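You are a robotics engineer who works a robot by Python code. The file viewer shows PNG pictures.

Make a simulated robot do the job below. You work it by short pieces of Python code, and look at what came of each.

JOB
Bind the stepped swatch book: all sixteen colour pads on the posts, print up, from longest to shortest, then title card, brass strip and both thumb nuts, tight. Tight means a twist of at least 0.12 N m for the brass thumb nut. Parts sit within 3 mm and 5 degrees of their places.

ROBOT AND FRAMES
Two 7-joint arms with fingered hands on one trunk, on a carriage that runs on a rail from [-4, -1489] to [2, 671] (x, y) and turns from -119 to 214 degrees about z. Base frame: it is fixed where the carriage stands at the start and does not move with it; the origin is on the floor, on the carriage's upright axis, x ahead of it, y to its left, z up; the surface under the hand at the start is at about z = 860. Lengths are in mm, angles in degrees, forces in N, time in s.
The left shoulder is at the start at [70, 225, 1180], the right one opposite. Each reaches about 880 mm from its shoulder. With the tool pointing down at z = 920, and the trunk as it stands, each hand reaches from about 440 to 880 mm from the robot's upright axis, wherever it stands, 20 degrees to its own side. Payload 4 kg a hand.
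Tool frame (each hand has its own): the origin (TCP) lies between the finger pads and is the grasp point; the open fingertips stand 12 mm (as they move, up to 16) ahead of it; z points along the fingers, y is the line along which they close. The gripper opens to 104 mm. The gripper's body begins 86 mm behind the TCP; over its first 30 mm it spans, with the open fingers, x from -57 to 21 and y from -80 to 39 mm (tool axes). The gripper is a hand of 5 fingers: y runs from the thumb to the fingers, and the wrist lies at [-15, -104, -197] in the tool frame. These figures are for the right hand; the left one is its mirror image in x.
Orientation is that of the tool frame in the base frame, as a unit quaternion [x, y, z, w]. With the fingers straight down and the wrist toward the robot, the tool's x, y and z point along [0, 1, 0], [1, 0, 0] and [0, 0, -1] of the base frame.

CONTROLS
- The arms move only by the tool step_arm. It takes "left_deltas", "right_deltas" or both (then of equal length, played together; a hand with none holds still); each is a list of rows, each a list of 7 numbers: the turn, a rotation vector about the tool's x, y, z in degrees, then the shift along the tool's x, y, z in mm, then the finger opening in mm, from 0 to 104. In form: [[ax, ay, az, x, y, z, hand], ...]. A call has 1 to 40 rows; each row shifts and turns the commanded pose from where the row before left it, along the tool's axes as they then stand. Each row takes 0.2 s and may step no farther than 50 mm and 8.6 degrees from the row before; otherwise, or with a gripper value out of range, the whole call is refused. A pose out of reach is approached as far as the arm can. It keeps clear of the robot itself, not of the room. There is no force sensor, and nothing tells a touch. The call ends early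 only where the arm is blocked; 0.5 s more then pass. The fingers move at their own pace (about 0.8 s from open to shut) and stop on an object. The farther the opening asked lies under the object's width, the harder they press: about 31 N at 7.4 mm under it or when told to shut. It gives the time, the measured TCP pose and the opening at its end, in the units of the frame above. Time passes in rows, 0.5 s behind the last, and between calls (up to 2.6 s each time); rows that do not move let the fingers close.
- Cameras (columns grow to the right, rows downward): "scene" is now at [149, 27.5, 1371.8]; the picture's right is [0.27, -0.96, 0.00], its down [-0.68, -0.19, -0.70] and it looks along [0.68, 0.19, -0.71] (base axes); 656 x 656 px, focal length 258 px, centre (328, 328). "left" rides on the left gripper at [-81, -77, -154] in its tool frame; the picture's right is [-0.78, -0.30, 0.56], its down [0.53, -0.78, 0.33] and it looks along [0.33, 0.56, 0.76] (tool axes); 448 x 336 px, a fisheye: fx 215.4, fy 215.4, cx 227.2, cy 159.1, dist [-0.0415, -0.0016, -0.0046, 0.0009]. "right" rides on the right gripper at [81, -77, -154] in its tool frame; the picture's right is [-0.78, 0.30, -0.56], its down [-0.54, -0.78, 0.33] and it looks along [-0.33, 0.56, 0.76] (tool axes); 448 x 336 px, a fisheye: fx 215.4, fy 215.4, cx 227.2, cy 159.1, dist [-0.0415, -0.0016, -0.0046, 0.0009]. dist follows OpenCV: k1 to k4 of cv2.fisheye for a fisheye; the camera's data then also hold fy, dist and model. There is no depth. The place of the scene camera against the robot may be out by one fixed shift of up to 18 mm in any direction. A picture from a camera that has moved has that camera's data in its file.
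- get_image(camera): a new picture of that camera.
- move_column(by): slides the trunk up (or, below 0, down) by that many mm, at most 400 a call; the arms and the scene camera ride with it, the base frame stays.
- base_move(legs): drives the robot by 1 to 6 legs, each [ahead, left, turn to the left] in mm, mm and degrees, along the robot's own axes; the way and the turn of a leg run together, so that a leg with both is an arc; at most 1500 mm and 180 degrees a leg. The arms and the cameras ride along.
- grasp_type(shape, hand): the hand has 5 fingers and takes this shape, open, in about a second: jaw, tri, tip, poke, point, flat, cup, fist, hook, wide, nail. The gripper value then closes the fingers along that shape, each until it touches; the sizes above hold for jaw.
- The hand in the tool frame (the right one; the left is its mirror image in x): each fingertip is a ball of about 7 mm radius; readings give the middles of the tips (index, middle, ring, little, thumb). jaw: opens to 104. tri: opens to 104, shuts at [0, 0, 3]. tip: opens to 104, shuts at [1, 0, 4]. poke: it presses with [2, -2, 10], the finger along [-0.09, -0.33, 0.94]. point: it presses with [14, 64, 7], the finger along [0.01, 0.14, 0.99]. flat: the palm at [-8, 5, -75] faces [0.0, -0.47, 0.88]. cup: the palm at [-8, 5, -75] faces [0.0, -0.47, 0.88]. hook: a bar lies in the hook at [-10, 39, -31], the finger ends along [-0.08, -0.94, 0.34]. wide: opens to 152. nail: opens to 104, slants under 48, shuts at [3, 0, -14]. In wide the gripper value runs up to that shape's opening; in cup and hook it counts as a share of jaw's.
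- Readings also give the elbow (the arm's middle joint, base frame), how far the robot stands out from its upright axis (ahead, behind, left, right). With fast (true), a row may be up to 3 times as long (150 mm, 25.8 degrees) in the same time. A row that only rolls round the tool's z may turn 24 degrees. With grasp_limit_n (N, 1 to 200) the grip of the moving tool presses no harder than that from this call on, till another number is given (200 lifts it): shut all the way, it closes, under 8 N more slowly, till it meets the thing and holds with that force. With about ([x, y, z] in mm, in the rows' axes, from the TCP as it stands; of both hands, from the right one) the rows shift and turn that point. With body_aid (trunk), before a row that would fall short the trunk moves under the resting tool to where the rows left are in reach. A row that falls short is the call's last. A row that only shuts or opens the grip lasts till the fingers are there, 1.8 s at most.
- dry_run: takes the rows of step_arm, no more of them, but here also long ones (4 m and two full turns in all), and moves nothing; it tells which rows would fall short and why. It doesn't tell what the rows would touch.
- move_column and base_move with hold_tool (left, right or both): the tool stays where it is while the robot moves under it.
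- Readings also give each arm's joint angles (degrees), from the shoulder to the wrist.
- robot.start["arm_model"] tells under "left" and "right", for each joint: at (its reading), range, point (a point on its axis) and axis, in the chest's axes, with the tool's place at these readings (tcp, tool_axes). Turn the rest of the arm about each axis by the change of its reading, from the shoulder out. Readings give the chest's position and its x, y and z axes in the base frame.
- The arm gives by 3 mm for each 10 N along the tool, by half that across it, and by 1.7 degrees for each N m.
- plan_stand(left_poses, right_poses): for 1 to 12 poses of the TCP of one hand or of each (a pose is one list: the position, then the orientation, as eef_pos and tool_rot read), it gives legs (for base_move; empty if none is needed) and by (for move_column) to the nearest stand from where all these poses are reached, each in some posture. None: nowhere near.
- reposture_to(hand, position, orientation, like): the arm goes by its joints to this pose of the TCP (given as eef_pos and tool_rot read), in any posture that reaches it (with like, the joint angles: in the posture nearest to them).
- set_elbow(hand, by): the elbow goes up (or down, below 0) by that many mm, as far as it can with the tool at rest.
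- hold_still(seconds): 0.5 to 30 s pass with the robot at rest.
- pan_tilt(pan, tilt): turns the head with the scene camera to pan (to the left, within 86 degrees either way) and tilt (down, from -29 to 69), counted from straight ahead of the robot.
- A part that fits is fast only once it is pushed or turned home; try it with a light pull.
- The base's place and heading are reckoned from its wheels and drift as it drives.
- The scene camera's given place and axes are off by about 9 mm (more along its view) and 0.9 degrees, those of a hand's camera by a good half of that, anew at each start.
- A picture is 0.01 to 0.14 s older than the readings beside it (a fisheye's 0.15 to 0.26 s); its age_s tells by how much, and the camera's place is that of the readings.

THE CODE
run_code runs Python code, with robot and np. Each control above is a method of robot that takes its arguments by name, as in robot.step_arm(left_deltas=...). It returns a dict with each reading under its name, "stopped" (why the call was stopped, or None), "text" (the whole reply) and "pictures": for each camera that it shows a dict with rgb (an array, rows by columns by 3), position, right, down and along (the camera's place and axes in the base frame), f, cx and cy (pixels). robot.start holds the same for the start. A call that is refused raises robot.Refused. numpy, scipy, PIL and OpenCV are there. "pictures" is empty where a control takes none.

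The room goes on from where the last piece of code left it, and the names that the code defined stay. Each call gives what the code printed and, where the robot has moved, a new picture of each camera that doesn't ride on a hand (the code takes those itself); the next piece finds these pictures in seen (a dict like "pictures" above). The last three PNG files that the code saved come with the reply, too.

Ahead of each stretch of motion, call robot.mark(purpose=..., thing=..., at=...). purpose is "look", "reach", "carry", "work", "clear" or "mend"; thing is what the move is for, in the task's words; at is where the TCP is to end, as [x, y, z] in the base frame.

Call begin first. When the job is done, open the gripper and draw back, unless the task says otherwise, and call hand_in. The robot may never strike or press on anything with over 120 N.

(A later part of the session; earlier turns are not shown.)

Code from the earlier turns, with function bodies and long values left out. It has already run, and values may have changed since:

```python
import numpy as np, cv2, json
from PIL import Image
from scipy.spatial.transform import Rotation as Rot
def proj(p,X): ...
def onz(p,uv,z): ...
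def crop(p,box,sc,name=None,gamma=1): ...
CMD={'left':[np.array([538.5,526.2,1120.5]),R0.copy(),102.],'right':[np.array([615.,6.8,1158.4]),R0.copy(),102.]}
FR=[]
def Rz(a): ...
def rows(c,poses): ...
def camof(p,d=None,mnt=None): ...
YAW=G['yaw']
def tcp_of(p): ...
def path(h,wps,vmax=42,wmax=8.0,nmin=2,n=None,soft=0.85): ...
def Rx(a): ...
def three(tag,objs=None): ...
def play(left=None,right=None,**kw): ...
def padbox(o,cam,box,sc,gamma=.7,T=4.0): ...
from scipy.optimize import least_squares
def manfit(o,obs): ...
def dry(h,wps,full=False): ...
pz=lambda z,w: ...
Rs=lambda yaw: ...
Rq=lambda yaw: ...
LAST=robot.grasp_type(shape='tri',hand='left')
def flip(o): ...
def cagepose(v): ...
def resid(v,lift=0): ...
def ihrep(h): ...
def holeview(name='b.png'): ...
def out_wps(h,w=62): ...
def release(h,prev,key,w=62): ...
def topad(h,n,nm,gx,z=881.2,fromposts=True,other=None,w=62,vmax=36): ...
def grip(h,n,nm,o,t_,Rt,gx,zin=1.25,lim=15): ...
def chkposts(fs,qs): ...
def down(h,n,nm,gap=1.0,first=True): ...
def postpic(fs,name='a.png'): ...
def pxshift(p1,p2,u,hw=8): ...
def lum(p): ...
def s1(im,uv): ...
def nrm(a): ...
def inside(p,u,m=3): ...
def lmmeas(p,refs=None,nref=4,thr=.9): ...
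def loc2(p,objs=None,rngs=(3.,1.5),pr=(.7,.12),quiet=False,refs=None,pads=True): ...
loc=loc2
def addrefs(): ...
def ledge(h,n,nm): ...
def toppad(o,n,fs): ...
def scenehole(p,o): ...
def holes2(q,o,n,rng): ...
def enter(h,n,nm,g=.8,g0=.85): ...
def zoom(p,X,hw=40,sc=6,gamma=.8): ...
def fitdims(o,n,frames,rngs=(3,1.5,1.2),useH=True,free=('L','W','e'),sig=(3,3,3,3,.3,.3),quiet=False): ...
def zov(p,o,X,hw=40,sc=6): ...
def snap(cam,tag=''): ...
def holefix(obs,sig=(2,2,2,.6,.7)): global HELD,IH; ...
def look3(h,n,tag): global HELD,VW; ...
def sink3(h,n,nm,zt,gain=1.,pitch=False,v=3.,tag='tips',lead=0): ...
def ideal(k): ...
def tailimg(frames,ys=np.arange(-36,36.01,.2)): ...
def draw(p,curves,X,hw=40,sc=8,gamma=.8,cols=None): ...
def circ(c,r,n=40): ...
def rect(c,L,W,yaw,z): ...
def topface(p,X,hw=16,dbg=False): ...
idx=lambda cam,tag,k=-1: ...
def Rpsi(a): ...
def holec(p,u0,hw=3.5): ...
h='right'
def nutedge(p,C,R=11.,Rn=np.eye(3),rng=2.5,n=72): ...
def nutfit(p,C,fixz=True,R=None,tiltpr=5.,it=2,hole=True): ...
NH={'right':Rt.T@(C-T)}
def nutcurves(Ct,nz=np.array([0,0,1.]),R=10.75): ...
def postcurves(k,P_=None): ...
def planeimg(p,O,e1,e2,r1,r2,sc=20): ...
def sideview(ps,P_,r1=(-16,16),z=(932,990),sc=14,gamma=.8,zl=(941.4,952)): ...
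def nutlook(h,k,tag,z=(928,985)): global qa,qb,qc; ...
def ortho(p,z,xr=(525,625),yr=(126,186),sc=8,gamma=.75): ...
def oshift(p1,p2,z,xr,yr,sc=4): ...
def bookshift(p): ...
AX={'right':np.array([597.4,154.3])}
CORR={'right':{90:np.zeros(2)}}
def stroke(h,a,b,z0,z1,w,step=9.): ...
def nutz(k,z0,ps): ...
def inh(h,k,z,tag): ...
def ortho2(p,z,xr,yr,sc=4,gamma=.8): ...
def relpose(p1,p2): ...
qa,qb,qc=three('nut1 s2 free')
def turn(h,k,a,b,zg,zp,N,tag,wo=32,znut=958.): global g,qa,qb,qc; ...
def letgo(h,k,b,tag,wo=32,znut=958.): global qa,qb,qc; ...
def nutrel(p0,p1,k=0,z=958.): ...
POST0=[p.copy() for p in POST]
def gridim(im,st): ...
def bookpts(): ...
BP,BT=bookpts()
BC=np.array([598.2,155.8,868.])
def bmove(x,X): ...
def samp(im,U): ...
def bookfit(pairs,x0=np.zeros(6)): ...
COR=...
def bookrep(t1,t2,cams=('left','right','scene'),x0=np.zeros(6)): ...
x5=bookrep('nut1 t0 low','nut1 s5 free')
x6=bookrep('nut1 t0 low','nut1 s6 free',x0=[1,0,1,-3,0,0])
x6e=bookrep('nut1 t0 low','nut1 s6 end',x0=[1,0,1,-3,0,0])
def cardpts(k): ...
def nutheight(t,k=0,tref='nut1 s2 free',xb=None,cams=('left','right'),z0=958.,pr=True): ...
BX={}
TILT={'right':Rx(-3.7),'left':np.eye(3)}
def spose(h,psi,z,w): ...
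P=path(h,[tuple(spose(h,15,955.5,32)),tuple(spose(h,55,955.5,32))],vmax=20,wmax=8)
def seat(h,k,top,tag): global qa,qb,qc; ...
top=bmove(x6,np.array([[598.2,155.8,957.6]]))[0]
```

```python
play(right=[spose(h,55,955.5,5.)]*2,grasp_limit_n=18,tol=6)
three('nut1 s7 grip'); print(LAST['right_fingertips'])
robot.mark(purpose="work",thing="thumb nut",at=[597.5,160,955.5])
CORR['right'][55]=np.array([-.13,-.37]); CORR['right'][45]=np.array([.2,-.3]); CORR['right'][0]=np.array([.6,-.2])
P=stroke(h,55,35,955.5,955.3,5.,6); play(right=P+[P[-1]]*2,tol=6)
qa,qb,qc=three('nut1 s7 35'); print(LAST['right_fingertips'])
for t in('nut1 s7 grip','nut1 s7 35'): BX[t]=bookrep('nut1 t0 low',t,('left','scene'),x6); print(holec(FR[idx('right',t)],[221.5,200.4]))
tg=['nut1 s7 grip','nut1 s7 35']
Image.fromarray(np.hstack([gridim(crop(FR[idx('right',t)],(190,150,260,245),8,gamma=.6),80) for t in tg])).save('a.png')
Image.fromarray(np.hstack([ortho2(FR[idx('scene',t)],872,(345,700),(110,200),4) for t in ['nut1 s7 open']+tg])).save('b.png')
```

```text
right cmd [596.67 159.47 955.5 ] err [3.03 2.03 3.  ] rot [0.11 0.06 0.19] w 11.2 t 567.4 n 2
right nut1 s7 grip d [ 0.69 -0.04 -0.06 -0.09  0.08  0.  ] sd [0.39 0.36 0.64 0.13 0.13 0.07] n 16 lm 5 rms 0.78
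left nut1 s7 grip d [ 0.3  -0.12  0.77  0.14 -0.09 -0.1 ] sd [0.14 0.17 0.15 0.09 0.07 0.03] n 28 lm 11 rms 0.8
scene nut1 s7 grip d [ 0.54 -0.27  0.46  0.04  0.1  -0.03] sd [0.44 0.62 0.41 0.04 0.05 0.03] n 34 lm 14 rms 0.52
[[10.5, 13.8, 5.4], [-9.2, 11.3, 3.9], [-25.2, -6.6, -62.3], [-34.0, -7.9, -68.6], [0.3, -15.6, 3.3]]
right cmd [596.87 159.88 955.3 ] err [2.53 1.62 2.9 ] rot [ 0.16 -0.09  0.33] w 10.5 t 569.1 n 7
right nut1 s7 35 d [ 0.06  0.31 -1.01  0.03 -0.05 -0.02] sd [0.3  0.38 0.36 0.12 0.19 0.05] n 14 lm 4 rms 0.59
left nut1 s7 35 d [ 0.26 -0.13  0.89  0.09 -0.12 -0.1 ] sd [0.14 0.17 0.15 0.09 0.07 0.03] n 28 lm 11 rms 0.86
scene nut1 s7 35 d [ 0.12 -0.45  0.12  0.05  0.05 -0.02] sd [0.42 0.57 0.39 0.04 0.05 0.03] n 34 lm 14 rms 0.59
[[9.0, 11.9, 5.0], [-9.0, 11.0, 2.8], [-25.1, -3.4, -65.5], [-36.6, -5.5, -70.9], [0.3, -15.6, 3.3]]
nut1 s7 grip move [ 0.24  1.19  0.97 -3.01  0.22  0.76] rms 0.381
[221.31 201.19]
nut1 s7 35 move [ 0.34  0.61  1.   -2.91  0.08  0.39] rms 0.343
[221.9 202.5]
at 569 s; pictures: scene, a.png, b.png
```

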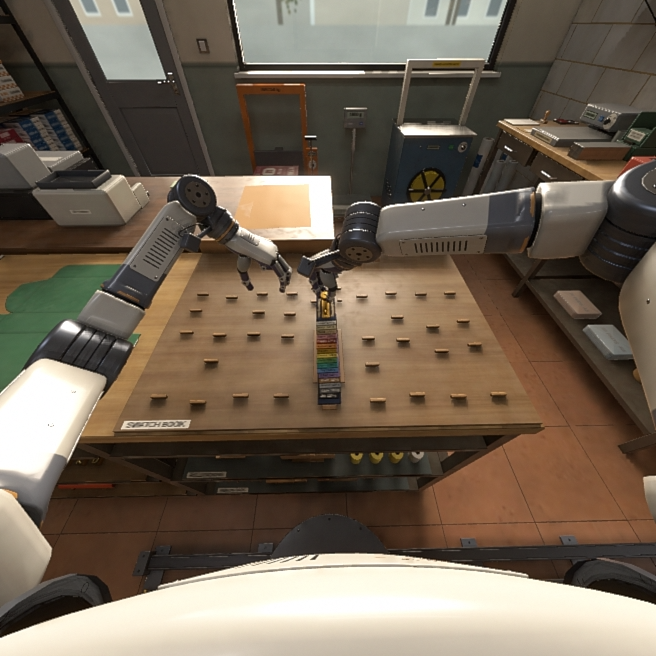

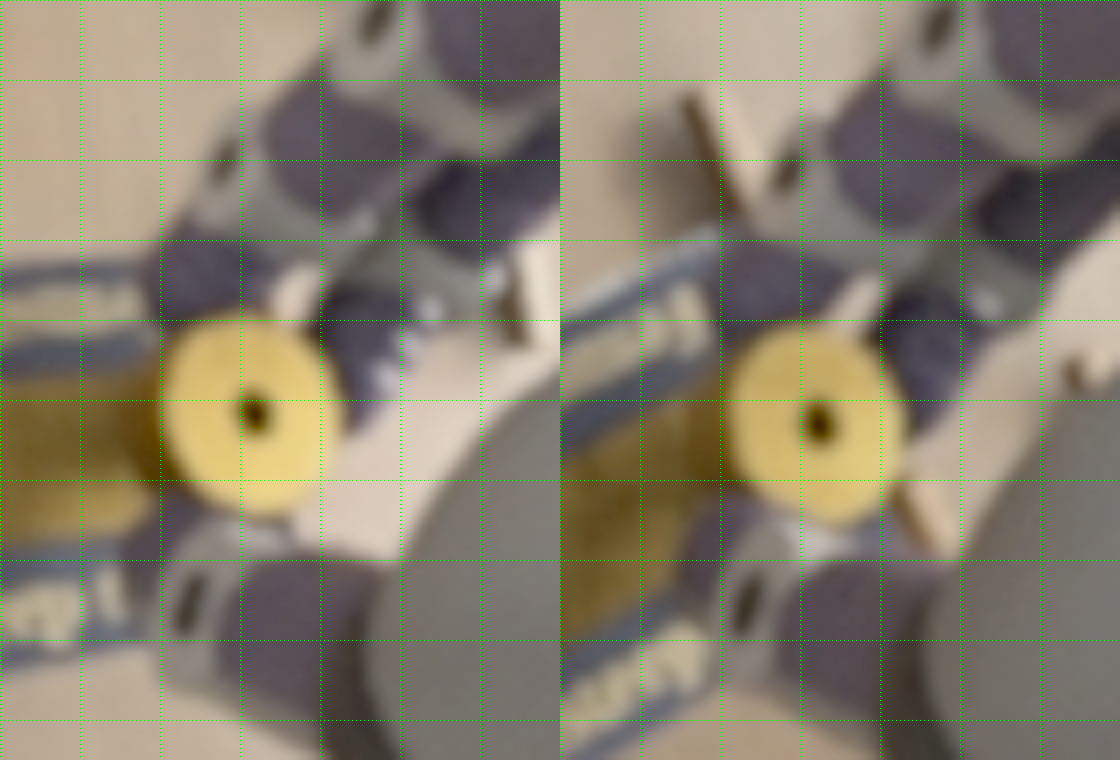

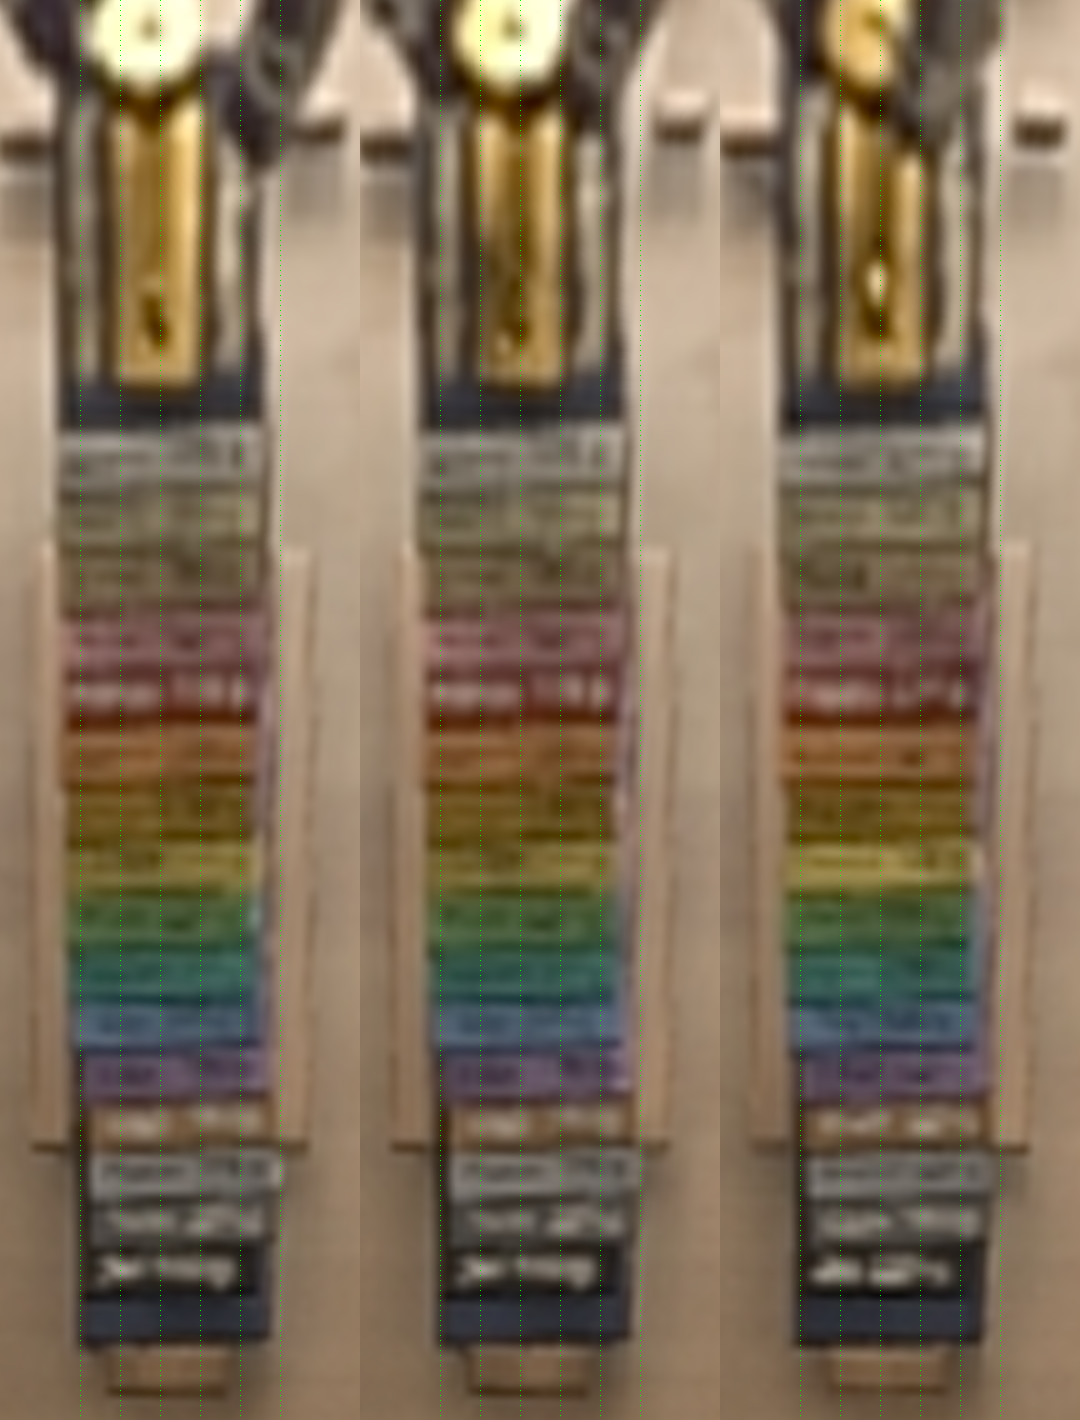

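```python
P=stroke(h,35,5,955.3,955.0,5.,7); play(right=P+[P[-1]]*2,tol=6)
qa,qb,qc=three('nut1 s7 5'); print(LAST['right_fingertips'])
t='nut1 s7 5'; BX[t]=bookrep('nut1 t0 low',t,('left','scene'),x6); bookrep('nut1 t0 low',t,('left','scene','right'),x6); print(holec(qa,[221.5,201.4]))
tg=['nut1 s7 grip','nut1 s7 35',t]
Image.fromarray(np.hstack([gridim(crop(FR[idx('right',t)],(190,150,260,245),8,gamma=.6),80) for t in tg])).save('a.png')
Image.fromarray(np.hstack([ortho2(FR[idx('scene',t)],872,(345,700),(110,200),4) for t in ['nut1 t0 low']+tg])).save('b.png')
```

```text
right cmd [597.04 160.52 955.  ] err [2.66 0.68 2.  ] rot [0.21 0.1  0.19] w 10.3 t 570.9 n 8
right nut1 s7 5 d [ 0.54  1.02 -0.57  0.1  -0.06  0.11] sd [0.3  0.43 0.38 0.16 0.19 0.06] n 12 lm 3 rms 0.66
left nut1 s7 5 d [ 0.71 -0.21  0.42  0.22 -0.06 -0.1 ] sd [0.15 0.17 0.15 0.09 0.07 0.03] n 26 lm 10 rms 0.51
scene nut1 s7 5 d [ 0.38 -0.21  0.33  0.02  0.08 -0.03] sd [0.42 0.58 0.39 0.04 0.05 0.03] n 34 lm 14 rms 0.6
[[9.0, 11.9, 5.0], [-9.0, 11.0, 2.8], [-25.1, -3.4, -65.5], [-36.6, -5.5, -70.9], [0.3, -15.6, 3.3]]
nut1 s7 5 move [ 0.32  0.63  0.45 -2.87  0.16  0.3 ] rms 0.314
nut1 s7 5 move [ 0.44  0.96  0.59 -2.94  0.12  0.41] rms 0.302
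[221.95 202.86]
at 571 s; pictures: scene, a.png, b.png
```

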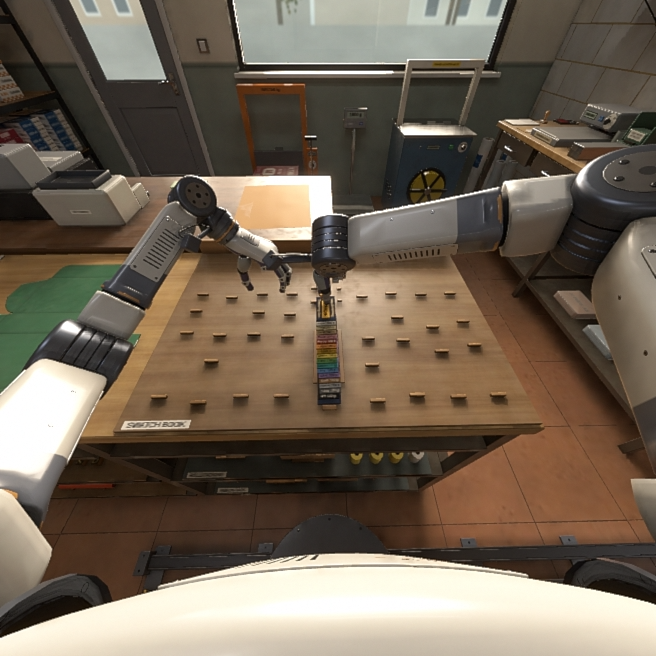

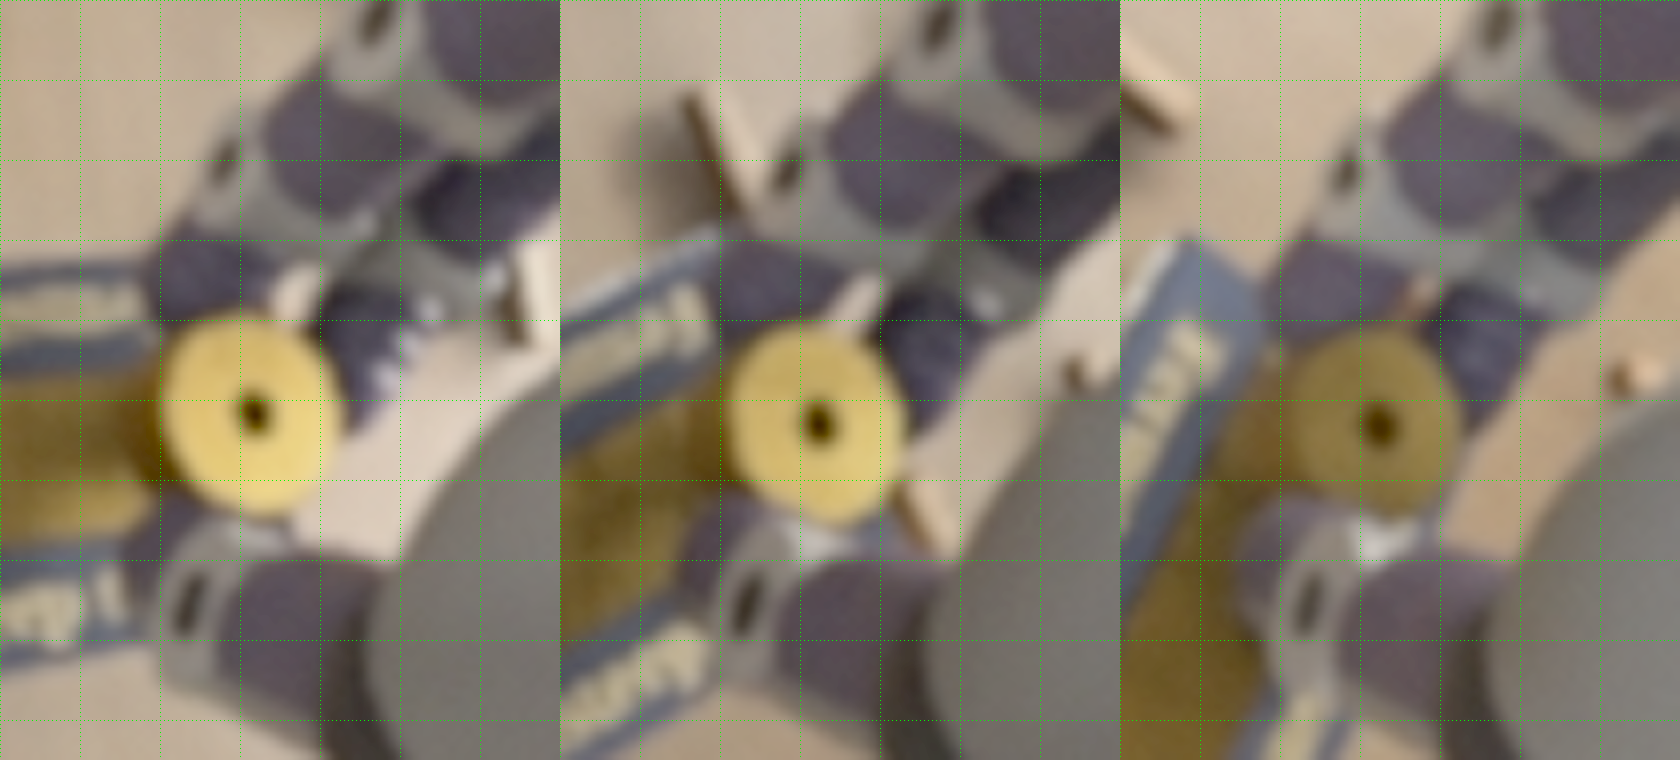

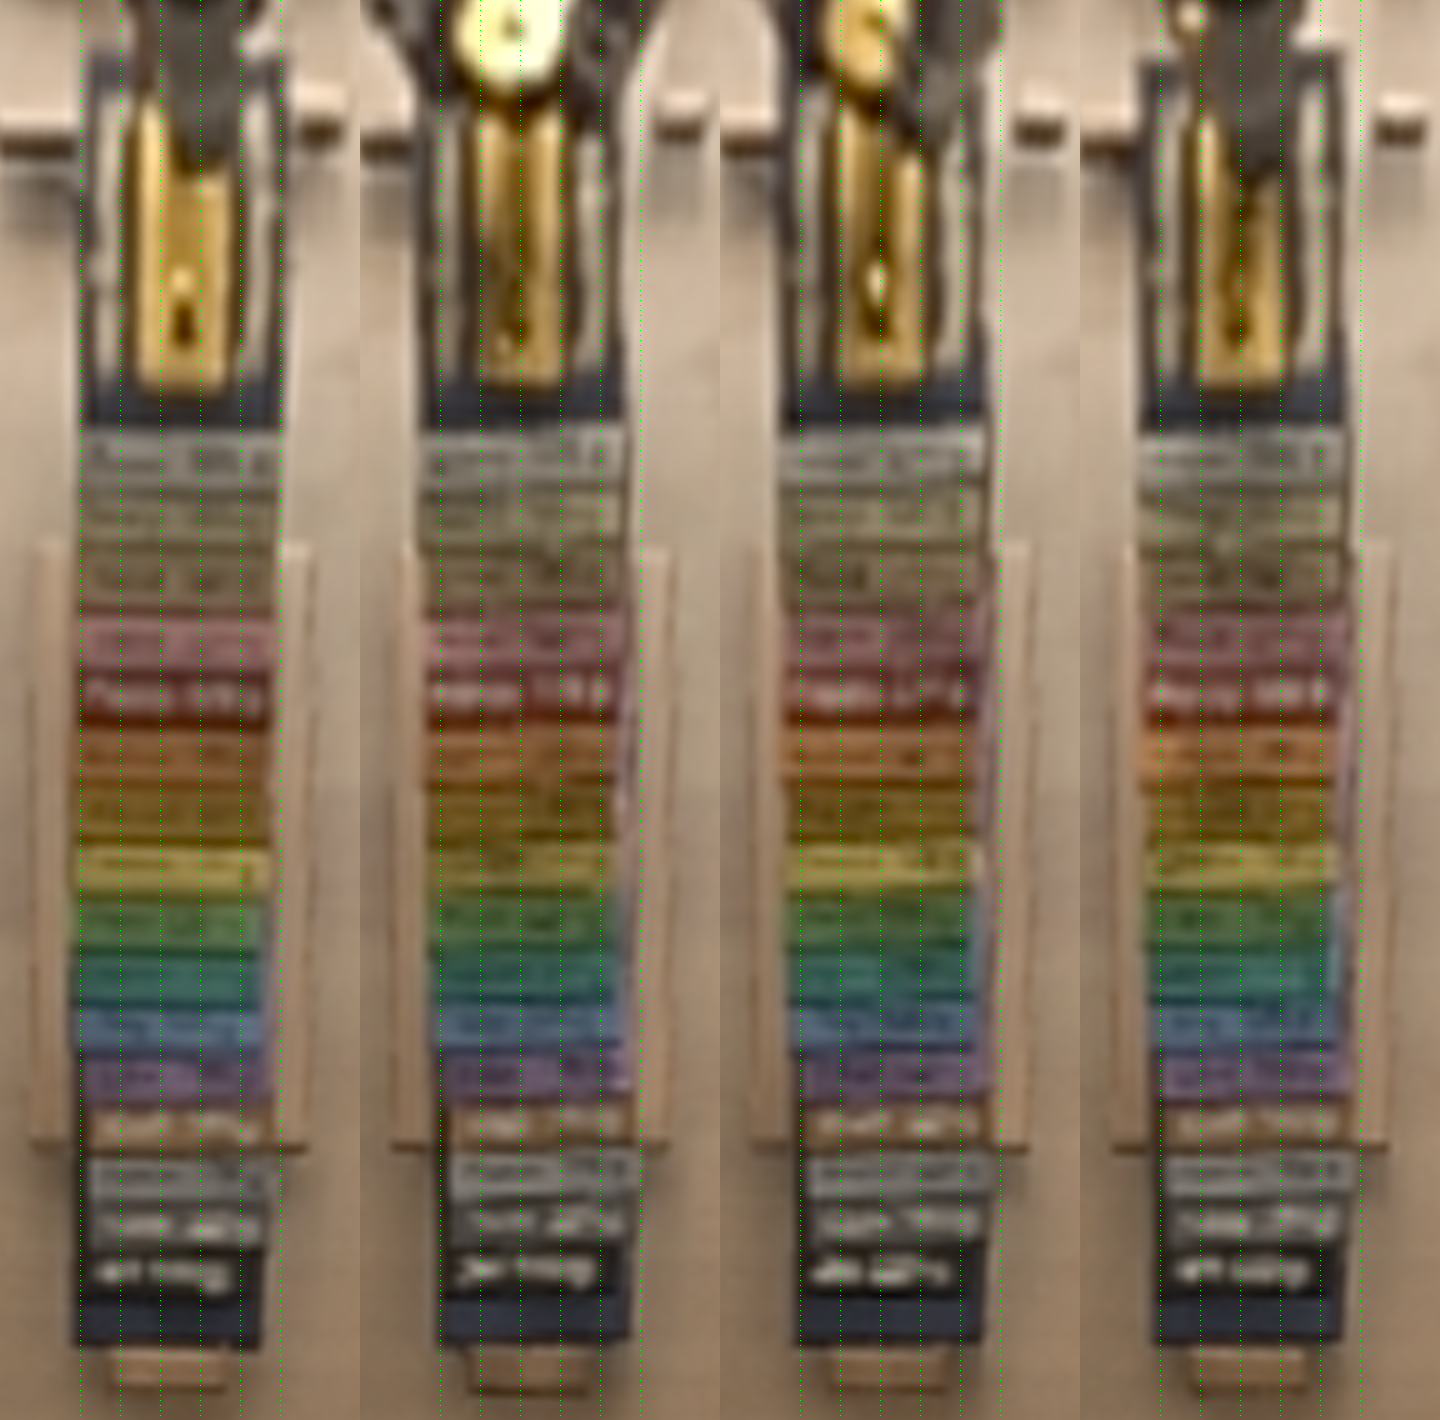

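```python
robot.mark(purpose="mend",thing="swatch book",at=[597,156,954])
A_=spose(h,5,955.0,5.); TILT['right']=np.eye(3); AX['right']=np.array([597.6,156.0]); B_=spose(h,5,953.9,5.)
P=path(h,[tuple(B_)],n=4); play(right=P+[P[-1]]*2,tol=6)
qa,qb,qc=three('nut1 upright'); t='nut1 upright'; BX[t]=bookrep('nut1 t0 low',t); nutheight(t); print(holec(qa,[221.5,202.4]))
robot.mark(purpose="work",thing="thumb nut",at=[597,156,958])
P=[spose(h,5,z,5.) for z in(955.2,956.7,958.2)]; play(right=P+[P[-1]]*2,tol=6)
qa,qb,qc=three('nut1 pull'); t='nut1 pull'; BX[t]=bookrep('nut1 t0 low',t); nutheight(t); print(holec(qa,[221.5,202.4]))
Image.fromarray(np.hstack([crop(FR[idx('left',t)],(195,55,295,145),9,gamma=.7) for t in ('nut1 upright','nut1 pull')])).save('a.png')
```

```text
right cmd [597.04 155.89 953.9 ] err [1.96 2.01 2.4 ] rot [0.24 0.09 0.35] w 10.2 t 572.2 n 6
right nut1 upright d [ 1.83  1.16 -0.92  0.12 -0.15  0.08] sd [0.29 0.42 0.37 0.16 0.19 0.05] n 12 lm 3 rms 0.83
left nut1 upright d [ 0.36  0.12  0.66  0.09 -0.09 -0.1 ] sd [0.14 0.14 0.14 0.07 0.06 0.03] n 28 lm 11 rms 0.66
scene nut1 upright d [ 0.31 -0.02  0.34  0.02  0.09 -0.03] sd [0.42 0.57 0.39 0.04 0.05 0.03] n 34 lm 14 rms 0.6
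nut1 upright move [ 0.36  1.07 -0.01 -0.58  0.05  0.35] rms 0.233
nut1 upright [('left', np.float64(957.49), array([-0.1,  0.1]), array([ 0.5, -0.1])), ('right', np.float64(958.13), array([-0.1, -0.2]), array([ 0. , -0.2]))]
[221.33 202.37]
right cmd [597.04 155.89 958.2 ] err [1.16 1.01 0.2 ] rot [0.23 0.25 0.43] w 11.0 t 573.3 n 5
right nut1 pull d [ 1.01  0.31 -0.86  0.08 -0.1   0.02] sd [0.3  0.42 0.38 0.16 0.19 0.05] n 12 lm 3 rms 0.58
left nut1 pull d [ 0.11 -0.    0.68  0.1  -0.13 -0.11] sd [0.13 0.13 0.14 0.06 0.06 0.03] n 30 lm 12 rms 0.76
scene nut1 pull d [ 0.09 -0.05 -0.02  0.03  0.05 -0.03] sd [0.43 0.59 0.4  0.04 0.05 0.03] n 34 lm 14 rms 0.64
nut1 pull move [ 0.45  1.3   0.93 -0.4  -0.2   0.32] rms 0.212
nut1 pull [('left', np.float64(957.55), array([ 0.1, -0.1]), array([ 0. , -0.1])), ('right', np.float64(957.55), array([0., 0.]), array([ 0.1, -0.1]))]
[220.73 202.55]
at 573 s; pictures: scene, a.png
```

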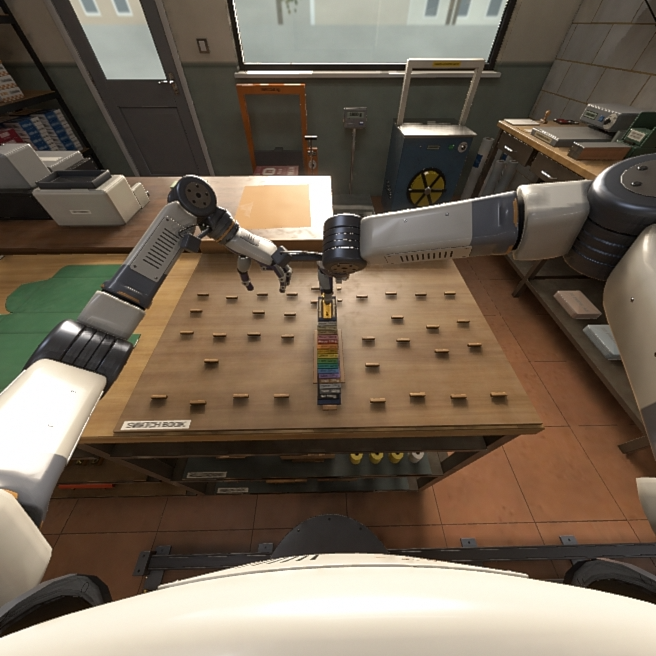

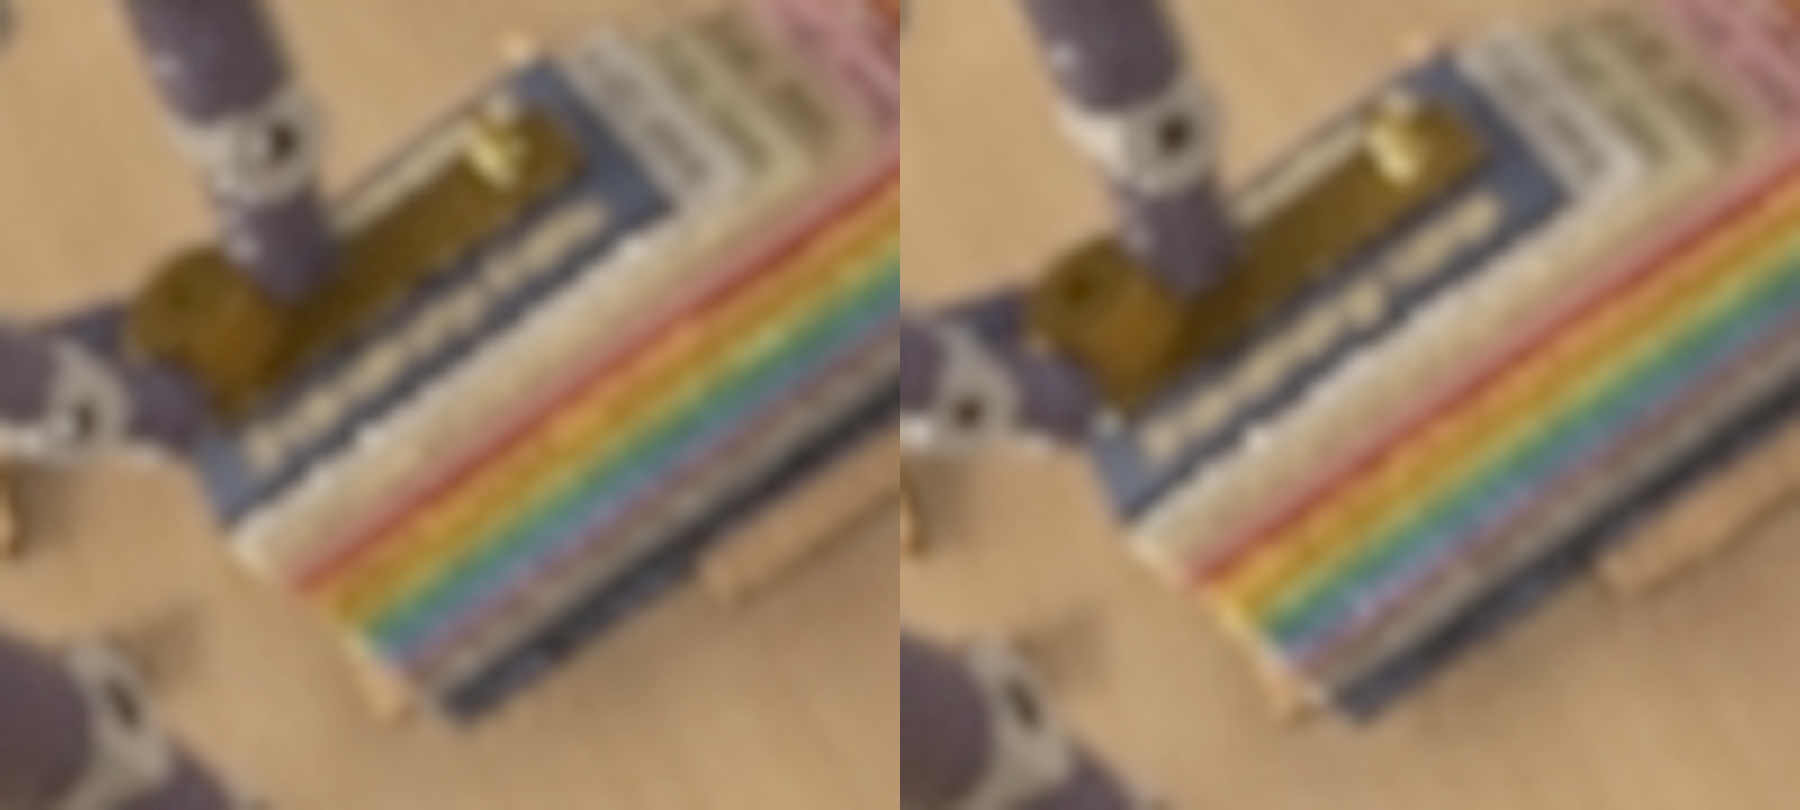

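```python
P=[spose(h,5,z,5.) for z in(956.5,955,954.2)]; play(right=P+[P[-1]]*2,tol=6)
def avg(cam,tag,n=10):
    p=snap(cam,tag); A=[p['rgb'].astype(np.float32)]+[robot.get_image(camera=cam)['pictures'][cam]['rgb'].astype(np.float32) for _ in range(n-1)]
    p['avg']=np.mean(A,0); p.setdefault('d',np.zeros(6)); return p
def enh(p,u,hw=16,sc=14,lo=2,hi=98,sharp=.8):
    a=p.get('avg',p['rgb'].astype(np.float32)); u=np.round(u).astype(int); a=a[u[1]-hw:u[1]+hw,u[0]-hw:u[0]+hw]
    a=a+sharp*(a-cv2.GaussianBlur(a,(0,0),1.3)); g=a[...,:2].mean(2); yy,xx=np.mgrid[-hw:hw,-hw:hw]; r=np.hypot(xx,yy); m=(r>3.5)&(r<8.5)
    c=np.median(g[m]); s=max(6,3.5*g[m].std()); g=np.clip((g-c)/s*100+128,0,255)
    return cv2.cvtColor(cv2.resize(g.astype(np.uint8),None,fx=sc,fy=sc,interpolation=cv2.INTER_CUBIC),cv2.COLOR_GRAY2RGB)
tg=['at nut1','nut1 down','nut1 closed','nut1 t45','nut1 s7 open','nut1 s7 grip','nut1 s7 35','nut1 s7 5']
ims=[enh(FR[idx('right',t)],holec(FR[idx('right',t)],[208,206] if t=='at nut1' else [221,201],4)) for t in tg]
Image.fromarray(np.vstack([np.hstack(ims[:4]),np.hstack(ims[4:])])).save('a.png')
```

```text
right cmd [597.04 155.89 954.2 ] err [2.26 2.01 1.7 ] rot [0.16 0.01 0.27] w 11.1 t 574.4 n 5
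at 574 s; pictures: scene, a.png
```

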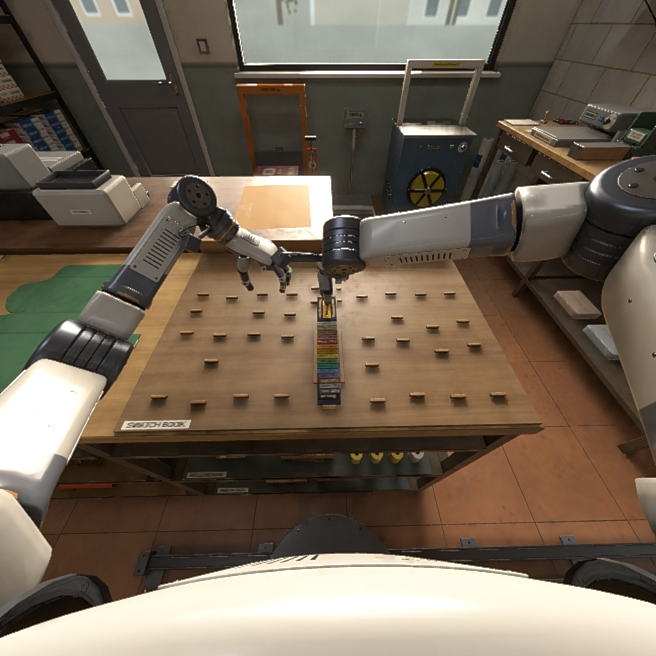

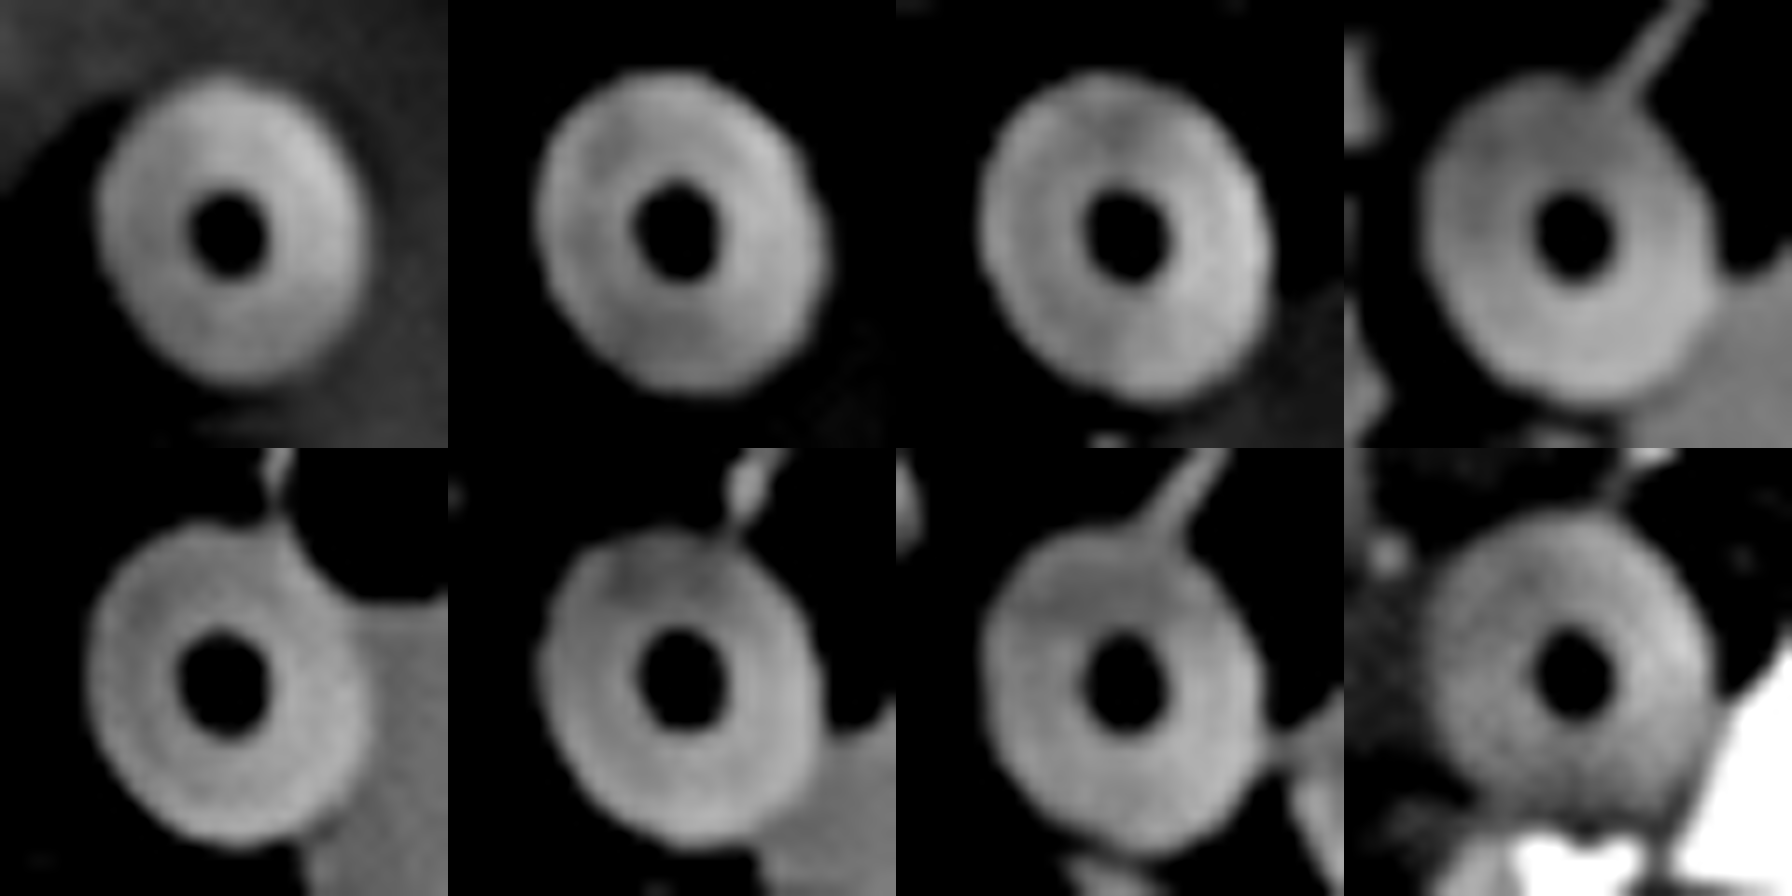

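```python
g=three('nut1 s7 end')
letgo('right',0,5,'nut1 s7',znut=957.5); t='nut1 s7 free'; BX[t]=bookrep('nut1 t0 low',t); nutheight(t); print(LAST['text'])
for t_ in('nut1 upright','nut1 pull','nut1 s7 end'): print(t_,relpose(qa,FR[idx('right',t_)]))
```

```text
right nut1 s7 end d [ 1.27  1.79 -0.36  0.18 -0.09  0.07] sd [0.29 0.42 0.35 0.16 0.19 0.05] n 12 lm 3 rms 0.8
left nut1 s7 end d [ 0.34  0.    0.85  0.07 -0.13 -0.11] sd [0.13 0.14 0.14 0.07 0.06 0.03] n 28 lm 11 rms 0.72
scene nut1 s7 end d [ 0.27  0.08  0.06  0.01  0.07 -0.04] sd [0.42 0.57 0.39 0.04 0.05 0.03] n 34 lm 14 rms 0.58
free: spring back (array([-0.01,  0.65, -0.35, -0.06, -0.29, -0.08]), np.float64(0.021117388398313442), 40, np.float64(0.08732973675185463))
   left px [214.3   87.36] closest to post axis [1.32 0.29] z 956.46
   right px [222.55 204.72] closest to post axis [0.49 0.52] z 956.93
  tri (array([599.38, 155.83, 956.11]), [array([ 0.2, -0. ]), array([ 0.2, -0.2])])
  book [('card', array([0. , 0.7])), ('mid', array([ 0.3, -0.3])), ('tail', array([0.4, 0.1]))]
nut1 s7 free move [ 0.52  1.29 -0.3   0.21 -0.02  0.3 ] rms 0.268
nut1 s7 free [('left', np.float64(957.38), array([ 0.5, -0.6]), array([-0.3, -0.1])), ('right', np.float64(957.62), array([-0.1, -0.2]), array([-0.1, -0.1]))]
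clock: 575.9
left_eef_pos: [625.0, 304.3, 963.3]
left_tool_rot: [1.0, -0.003, 0.0, 0.0]
left_width: 61.8
left_shape: tri
left_fingertips: [[-7.4, 38.0, 3.9], [9.1, 37.7, 4.2], [25.3, -6.4, -55.9], [35.8, -7.5, -61.6], [0.1, -38.5, 3.0]]
left_joint angles: [63.2, 25.5, -40.7, 67.6, 84.7, -93.2, -59.0]
left_elbow: [357.4, 519.0, 1059.2]
right_eef_pos: [598.4, 159.0, 955.6]
right_tool_rot: [0.674, 0.739, 0.001, -0.001]
right_width: 33.0
right_shape: tri
right_fingertips: [[9.2, 23.2, 4.1], [-7.9, 22.8, 4.0], [-25.0, -7.5, -55.6], [-36.0, -7.6, -63.6], [0.9, -23.8, 3.2]]
right_joint angles: [101.0, 18.7, -109.7, 96.0, 60.6, -63.7, 83.5]
right_elbow: [393.9, -156.3, 1240.9]
right joints allow a turn about the tool's z of: [120.0, -150.0]
trunk travel left (down, up): [-684.0, 256.0]
robot x, y, heading: [0.6, 157.7, 0.0]
stands out: [690.0, 228.0, 732.0, 1869.0]
chest position: [1.3, 158.5, 1186.9]
chest axes: [[1.0, -0.0007, 0.0], [0.0007, 1.0, 0.0], [0.0, 0.0, 1.0]]
head pan, tilt: [0.1, 49.9]
nut1 upright (array([-0.98, -0.99,  0.91, -0.13,  0.21, -0.08]), np.float64(0.031876505213804834), 34, np.float64(0.11451722383961993))
nut1 pull (array([-2.01, -0.93,  1.45,  0.03, -0.3 , -0.07]), np.float64(0.03445635027275311), 34, np.float64(0.14635287981086265))
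nut1 s7 end (array([-0.09, -0.61,  0.28,  0.05,  0.25,  0.05]), np.float64(0.025869796234638438), 34, np.float64(0.08625942895067457))
at 576 s; pictures: scene, a.png
```

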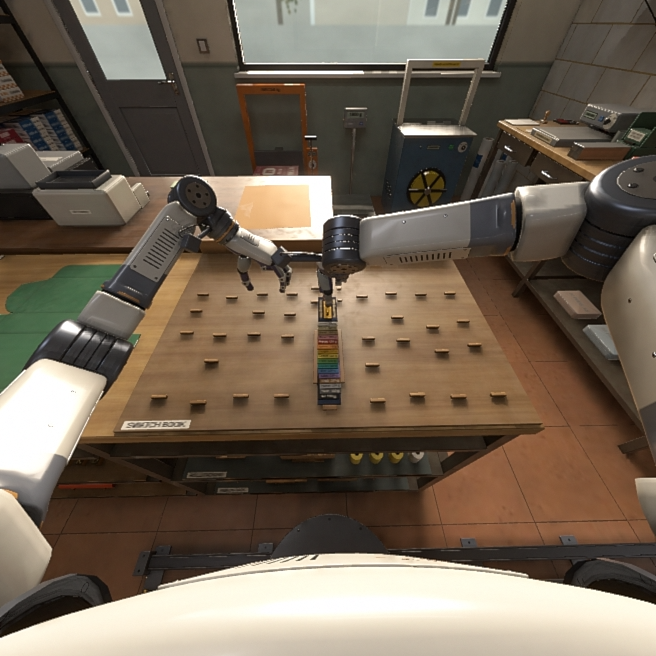

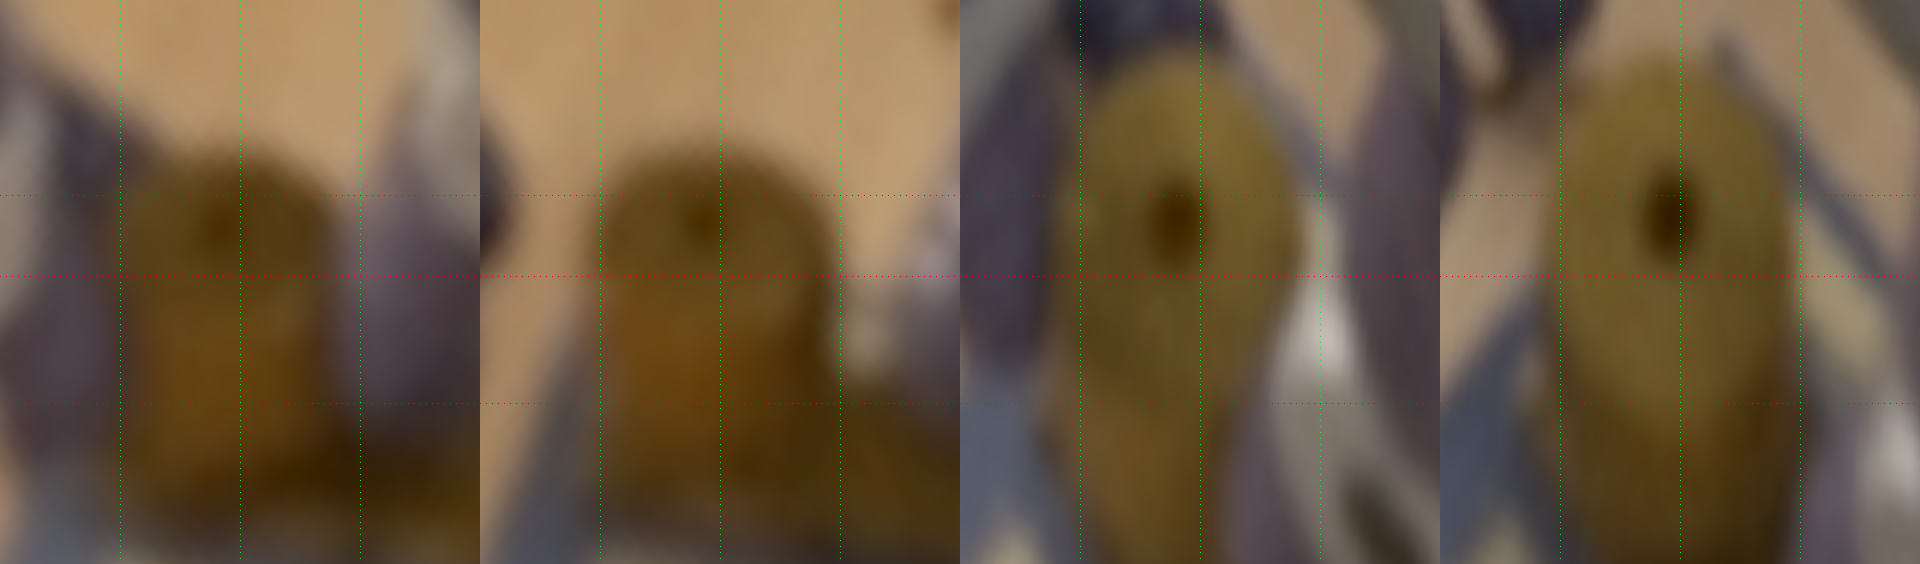

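```python
AX['right']=np.array([597.7,154.7]); NH['right']=np.array([.1,1.0,-1.18])
CORR['right']={130:np.array([.3,.9]),115:np.array([-.3,.6]),90:np.array([-1.,.3]),45:np.array([-1.,.1]),0:np.array([-1.,-.1])}
TOP=bmove(BX['nut1 s7 free'],np.array([[598.2,155.8,957.5]]))[0]; print(TOP)
def back(h,a,zg,wo=32):
    c=CMD[h]; psi0=np.degrees(np.arctan2(c[1][1,1],c[1][0,1])); psi0=psi0 if psi0<a+1 else psi0-360
    P=stroke(h,psi0,a,c[0][2],zg,wo,15); d=c[0]-spose(h,psi0,c[0][2],wo)[0]
    P=[[p_[0]+d*max(0,1-(i+1)/4),p_[1],p_[2]] for i,p_ in enumerate(P)]
    play(**{h:P+[P[-1]]*2},tol=6)
back(h,130,954.6)
e=seat(h,0,TOP,'nut1 s8 open')
```

```text
[598.69 156.76 957.2 ]
right cmd [598.72 154.9  954.6 ] err [1.98 1.8  2.7 ] rot [0.11 0.04 0.35] w 32.9 t 578.7 n 13
right nut1 s8 open d [-0.48 -2.41 -1.73 -0.07  0.07 -0.1 ] sd [0.29 0.29 0.31 0.14 0.15 0.06] n 14 lm 4 rms 1.09
left nut1 s8 open d [ 0.44  0.02  0.41  0.17 -0.1  -0.09] sd [0.13 0.13 0.14 0.06 0.06 0.03] n 30 lm 12 rms 0.73
scene nut1 s8 open d [ 0.04 -0.07  0.11  0.01  0.05 -0.03] sd [0.43 0.61 0.41 0.04 0.05 0.03] n 34 lm 14 rms 0.61
tcp [600.09 155.51 956.14] true-cmd [1.37 0.61 1.54] hole px [221.92 199.79] nut top [599.14 157.15 957.2 ] in hand [-0.33  1.87 -1.05]
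at 579 s; pictures: scene, a.png
```

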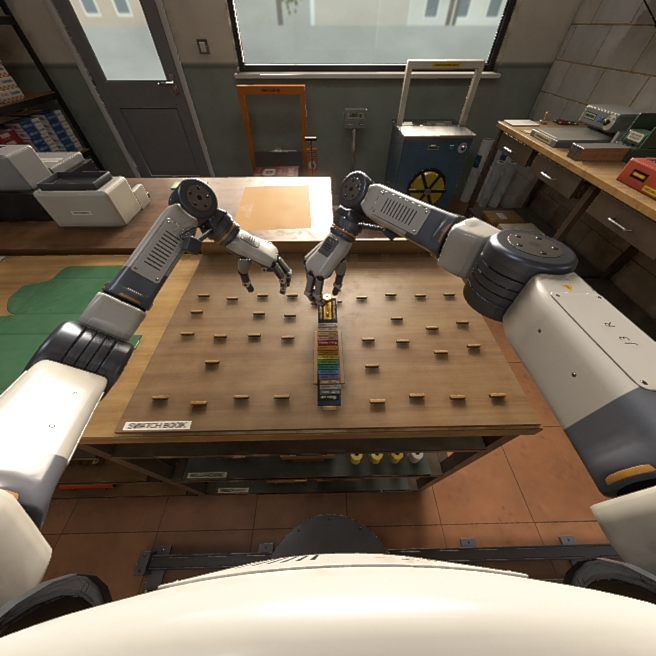

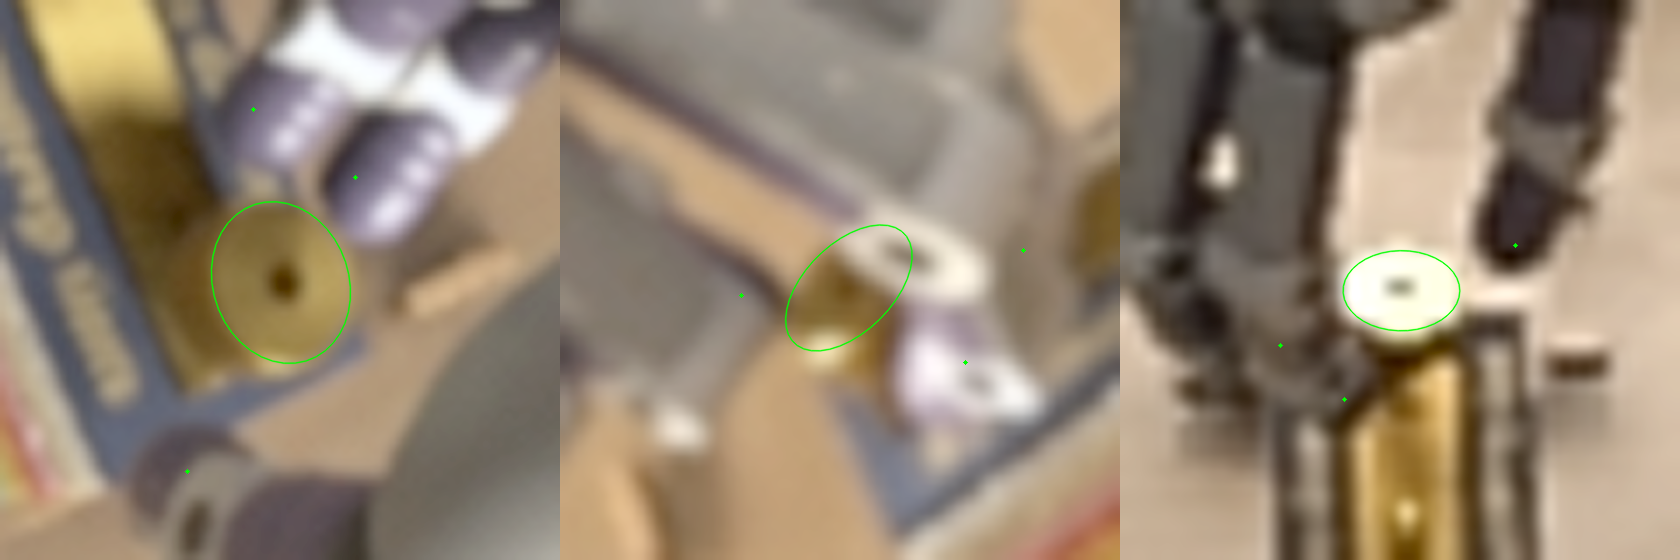

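```python
def fingerview(h,tags,name='b.png'):
    box=(190,150,260,245) if h=='right' else (194,150,264,245)
    Image.fromarray(np.hstack([gridim(crop(FR[idx(h,t)],box,6,gamma=.6),60) for t in tags])).save(name)
def state(h,k,t,x0=np.zeros(6),cams=('left','scene')):
    global qa,qb,qc,g
    qa,qb,qc=g=[snap(c,t) for c in('right','left','scene')]
    for p in g: loc(p,pr=(1.,.2),quiet=True)
    BX[t]=bookrep('nut1 t0 low',t,cams,x0); own=qa if h=='right' else qb
    print('   hole px',holec(own,holec(own,U0[h],4.5)),'tips',np.array(LAST[h+'_fingertips'])[[0,1,4]].tolist())
U0={'right':np.array([221,200.6])}
play(right=[spose(h,130,954.6,5.)]*2,grasp_limit_n=18,tol=6); state(h,0,'nut1 s8 grip')
P=stroke(h,130,65,954.6,954.4,5.,8.5); play(right=P+[P[-1]],tol=6); state(h,0,'nut1 s8 65')
fingerview(h,['nut1 s8 grip','nut1 s8 65'])
```

```text
right cmd [598.72 154.9  954.6 ] err [2.48 0.7  2.4 ] rot [0.07 0.15 0.24] w 17.2 t 580.0 n 2
nut1 s8 grip move [ 0.44  0.08 -0.34 -0.06  0.01 -0.02] rms 0.311
   hole px [221.45 199.16] tips [[8.4, 15.5, 3.8], [-8.9, 13.3, 3.2], [-0.7, -13.6, 1.7]]
right cmd [596.37 153.94 954.4 ] err [1.63 1.36 1.7 ] rot [-0.02 -0.11  0.18] w 17.1 t 582.4 n 11
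nut1 s8 65 move [-0.27  0.27 -0.49 -0.44  0.15  0.05] rms 0.301
   hole px [220.96 199.82] tips [[8.4, 15.5, 3.8], [-8.7, 13.1, 3.5], [-0.9, -13.6, 2.3]]
at 582 s; pictures: scene, b.png
```

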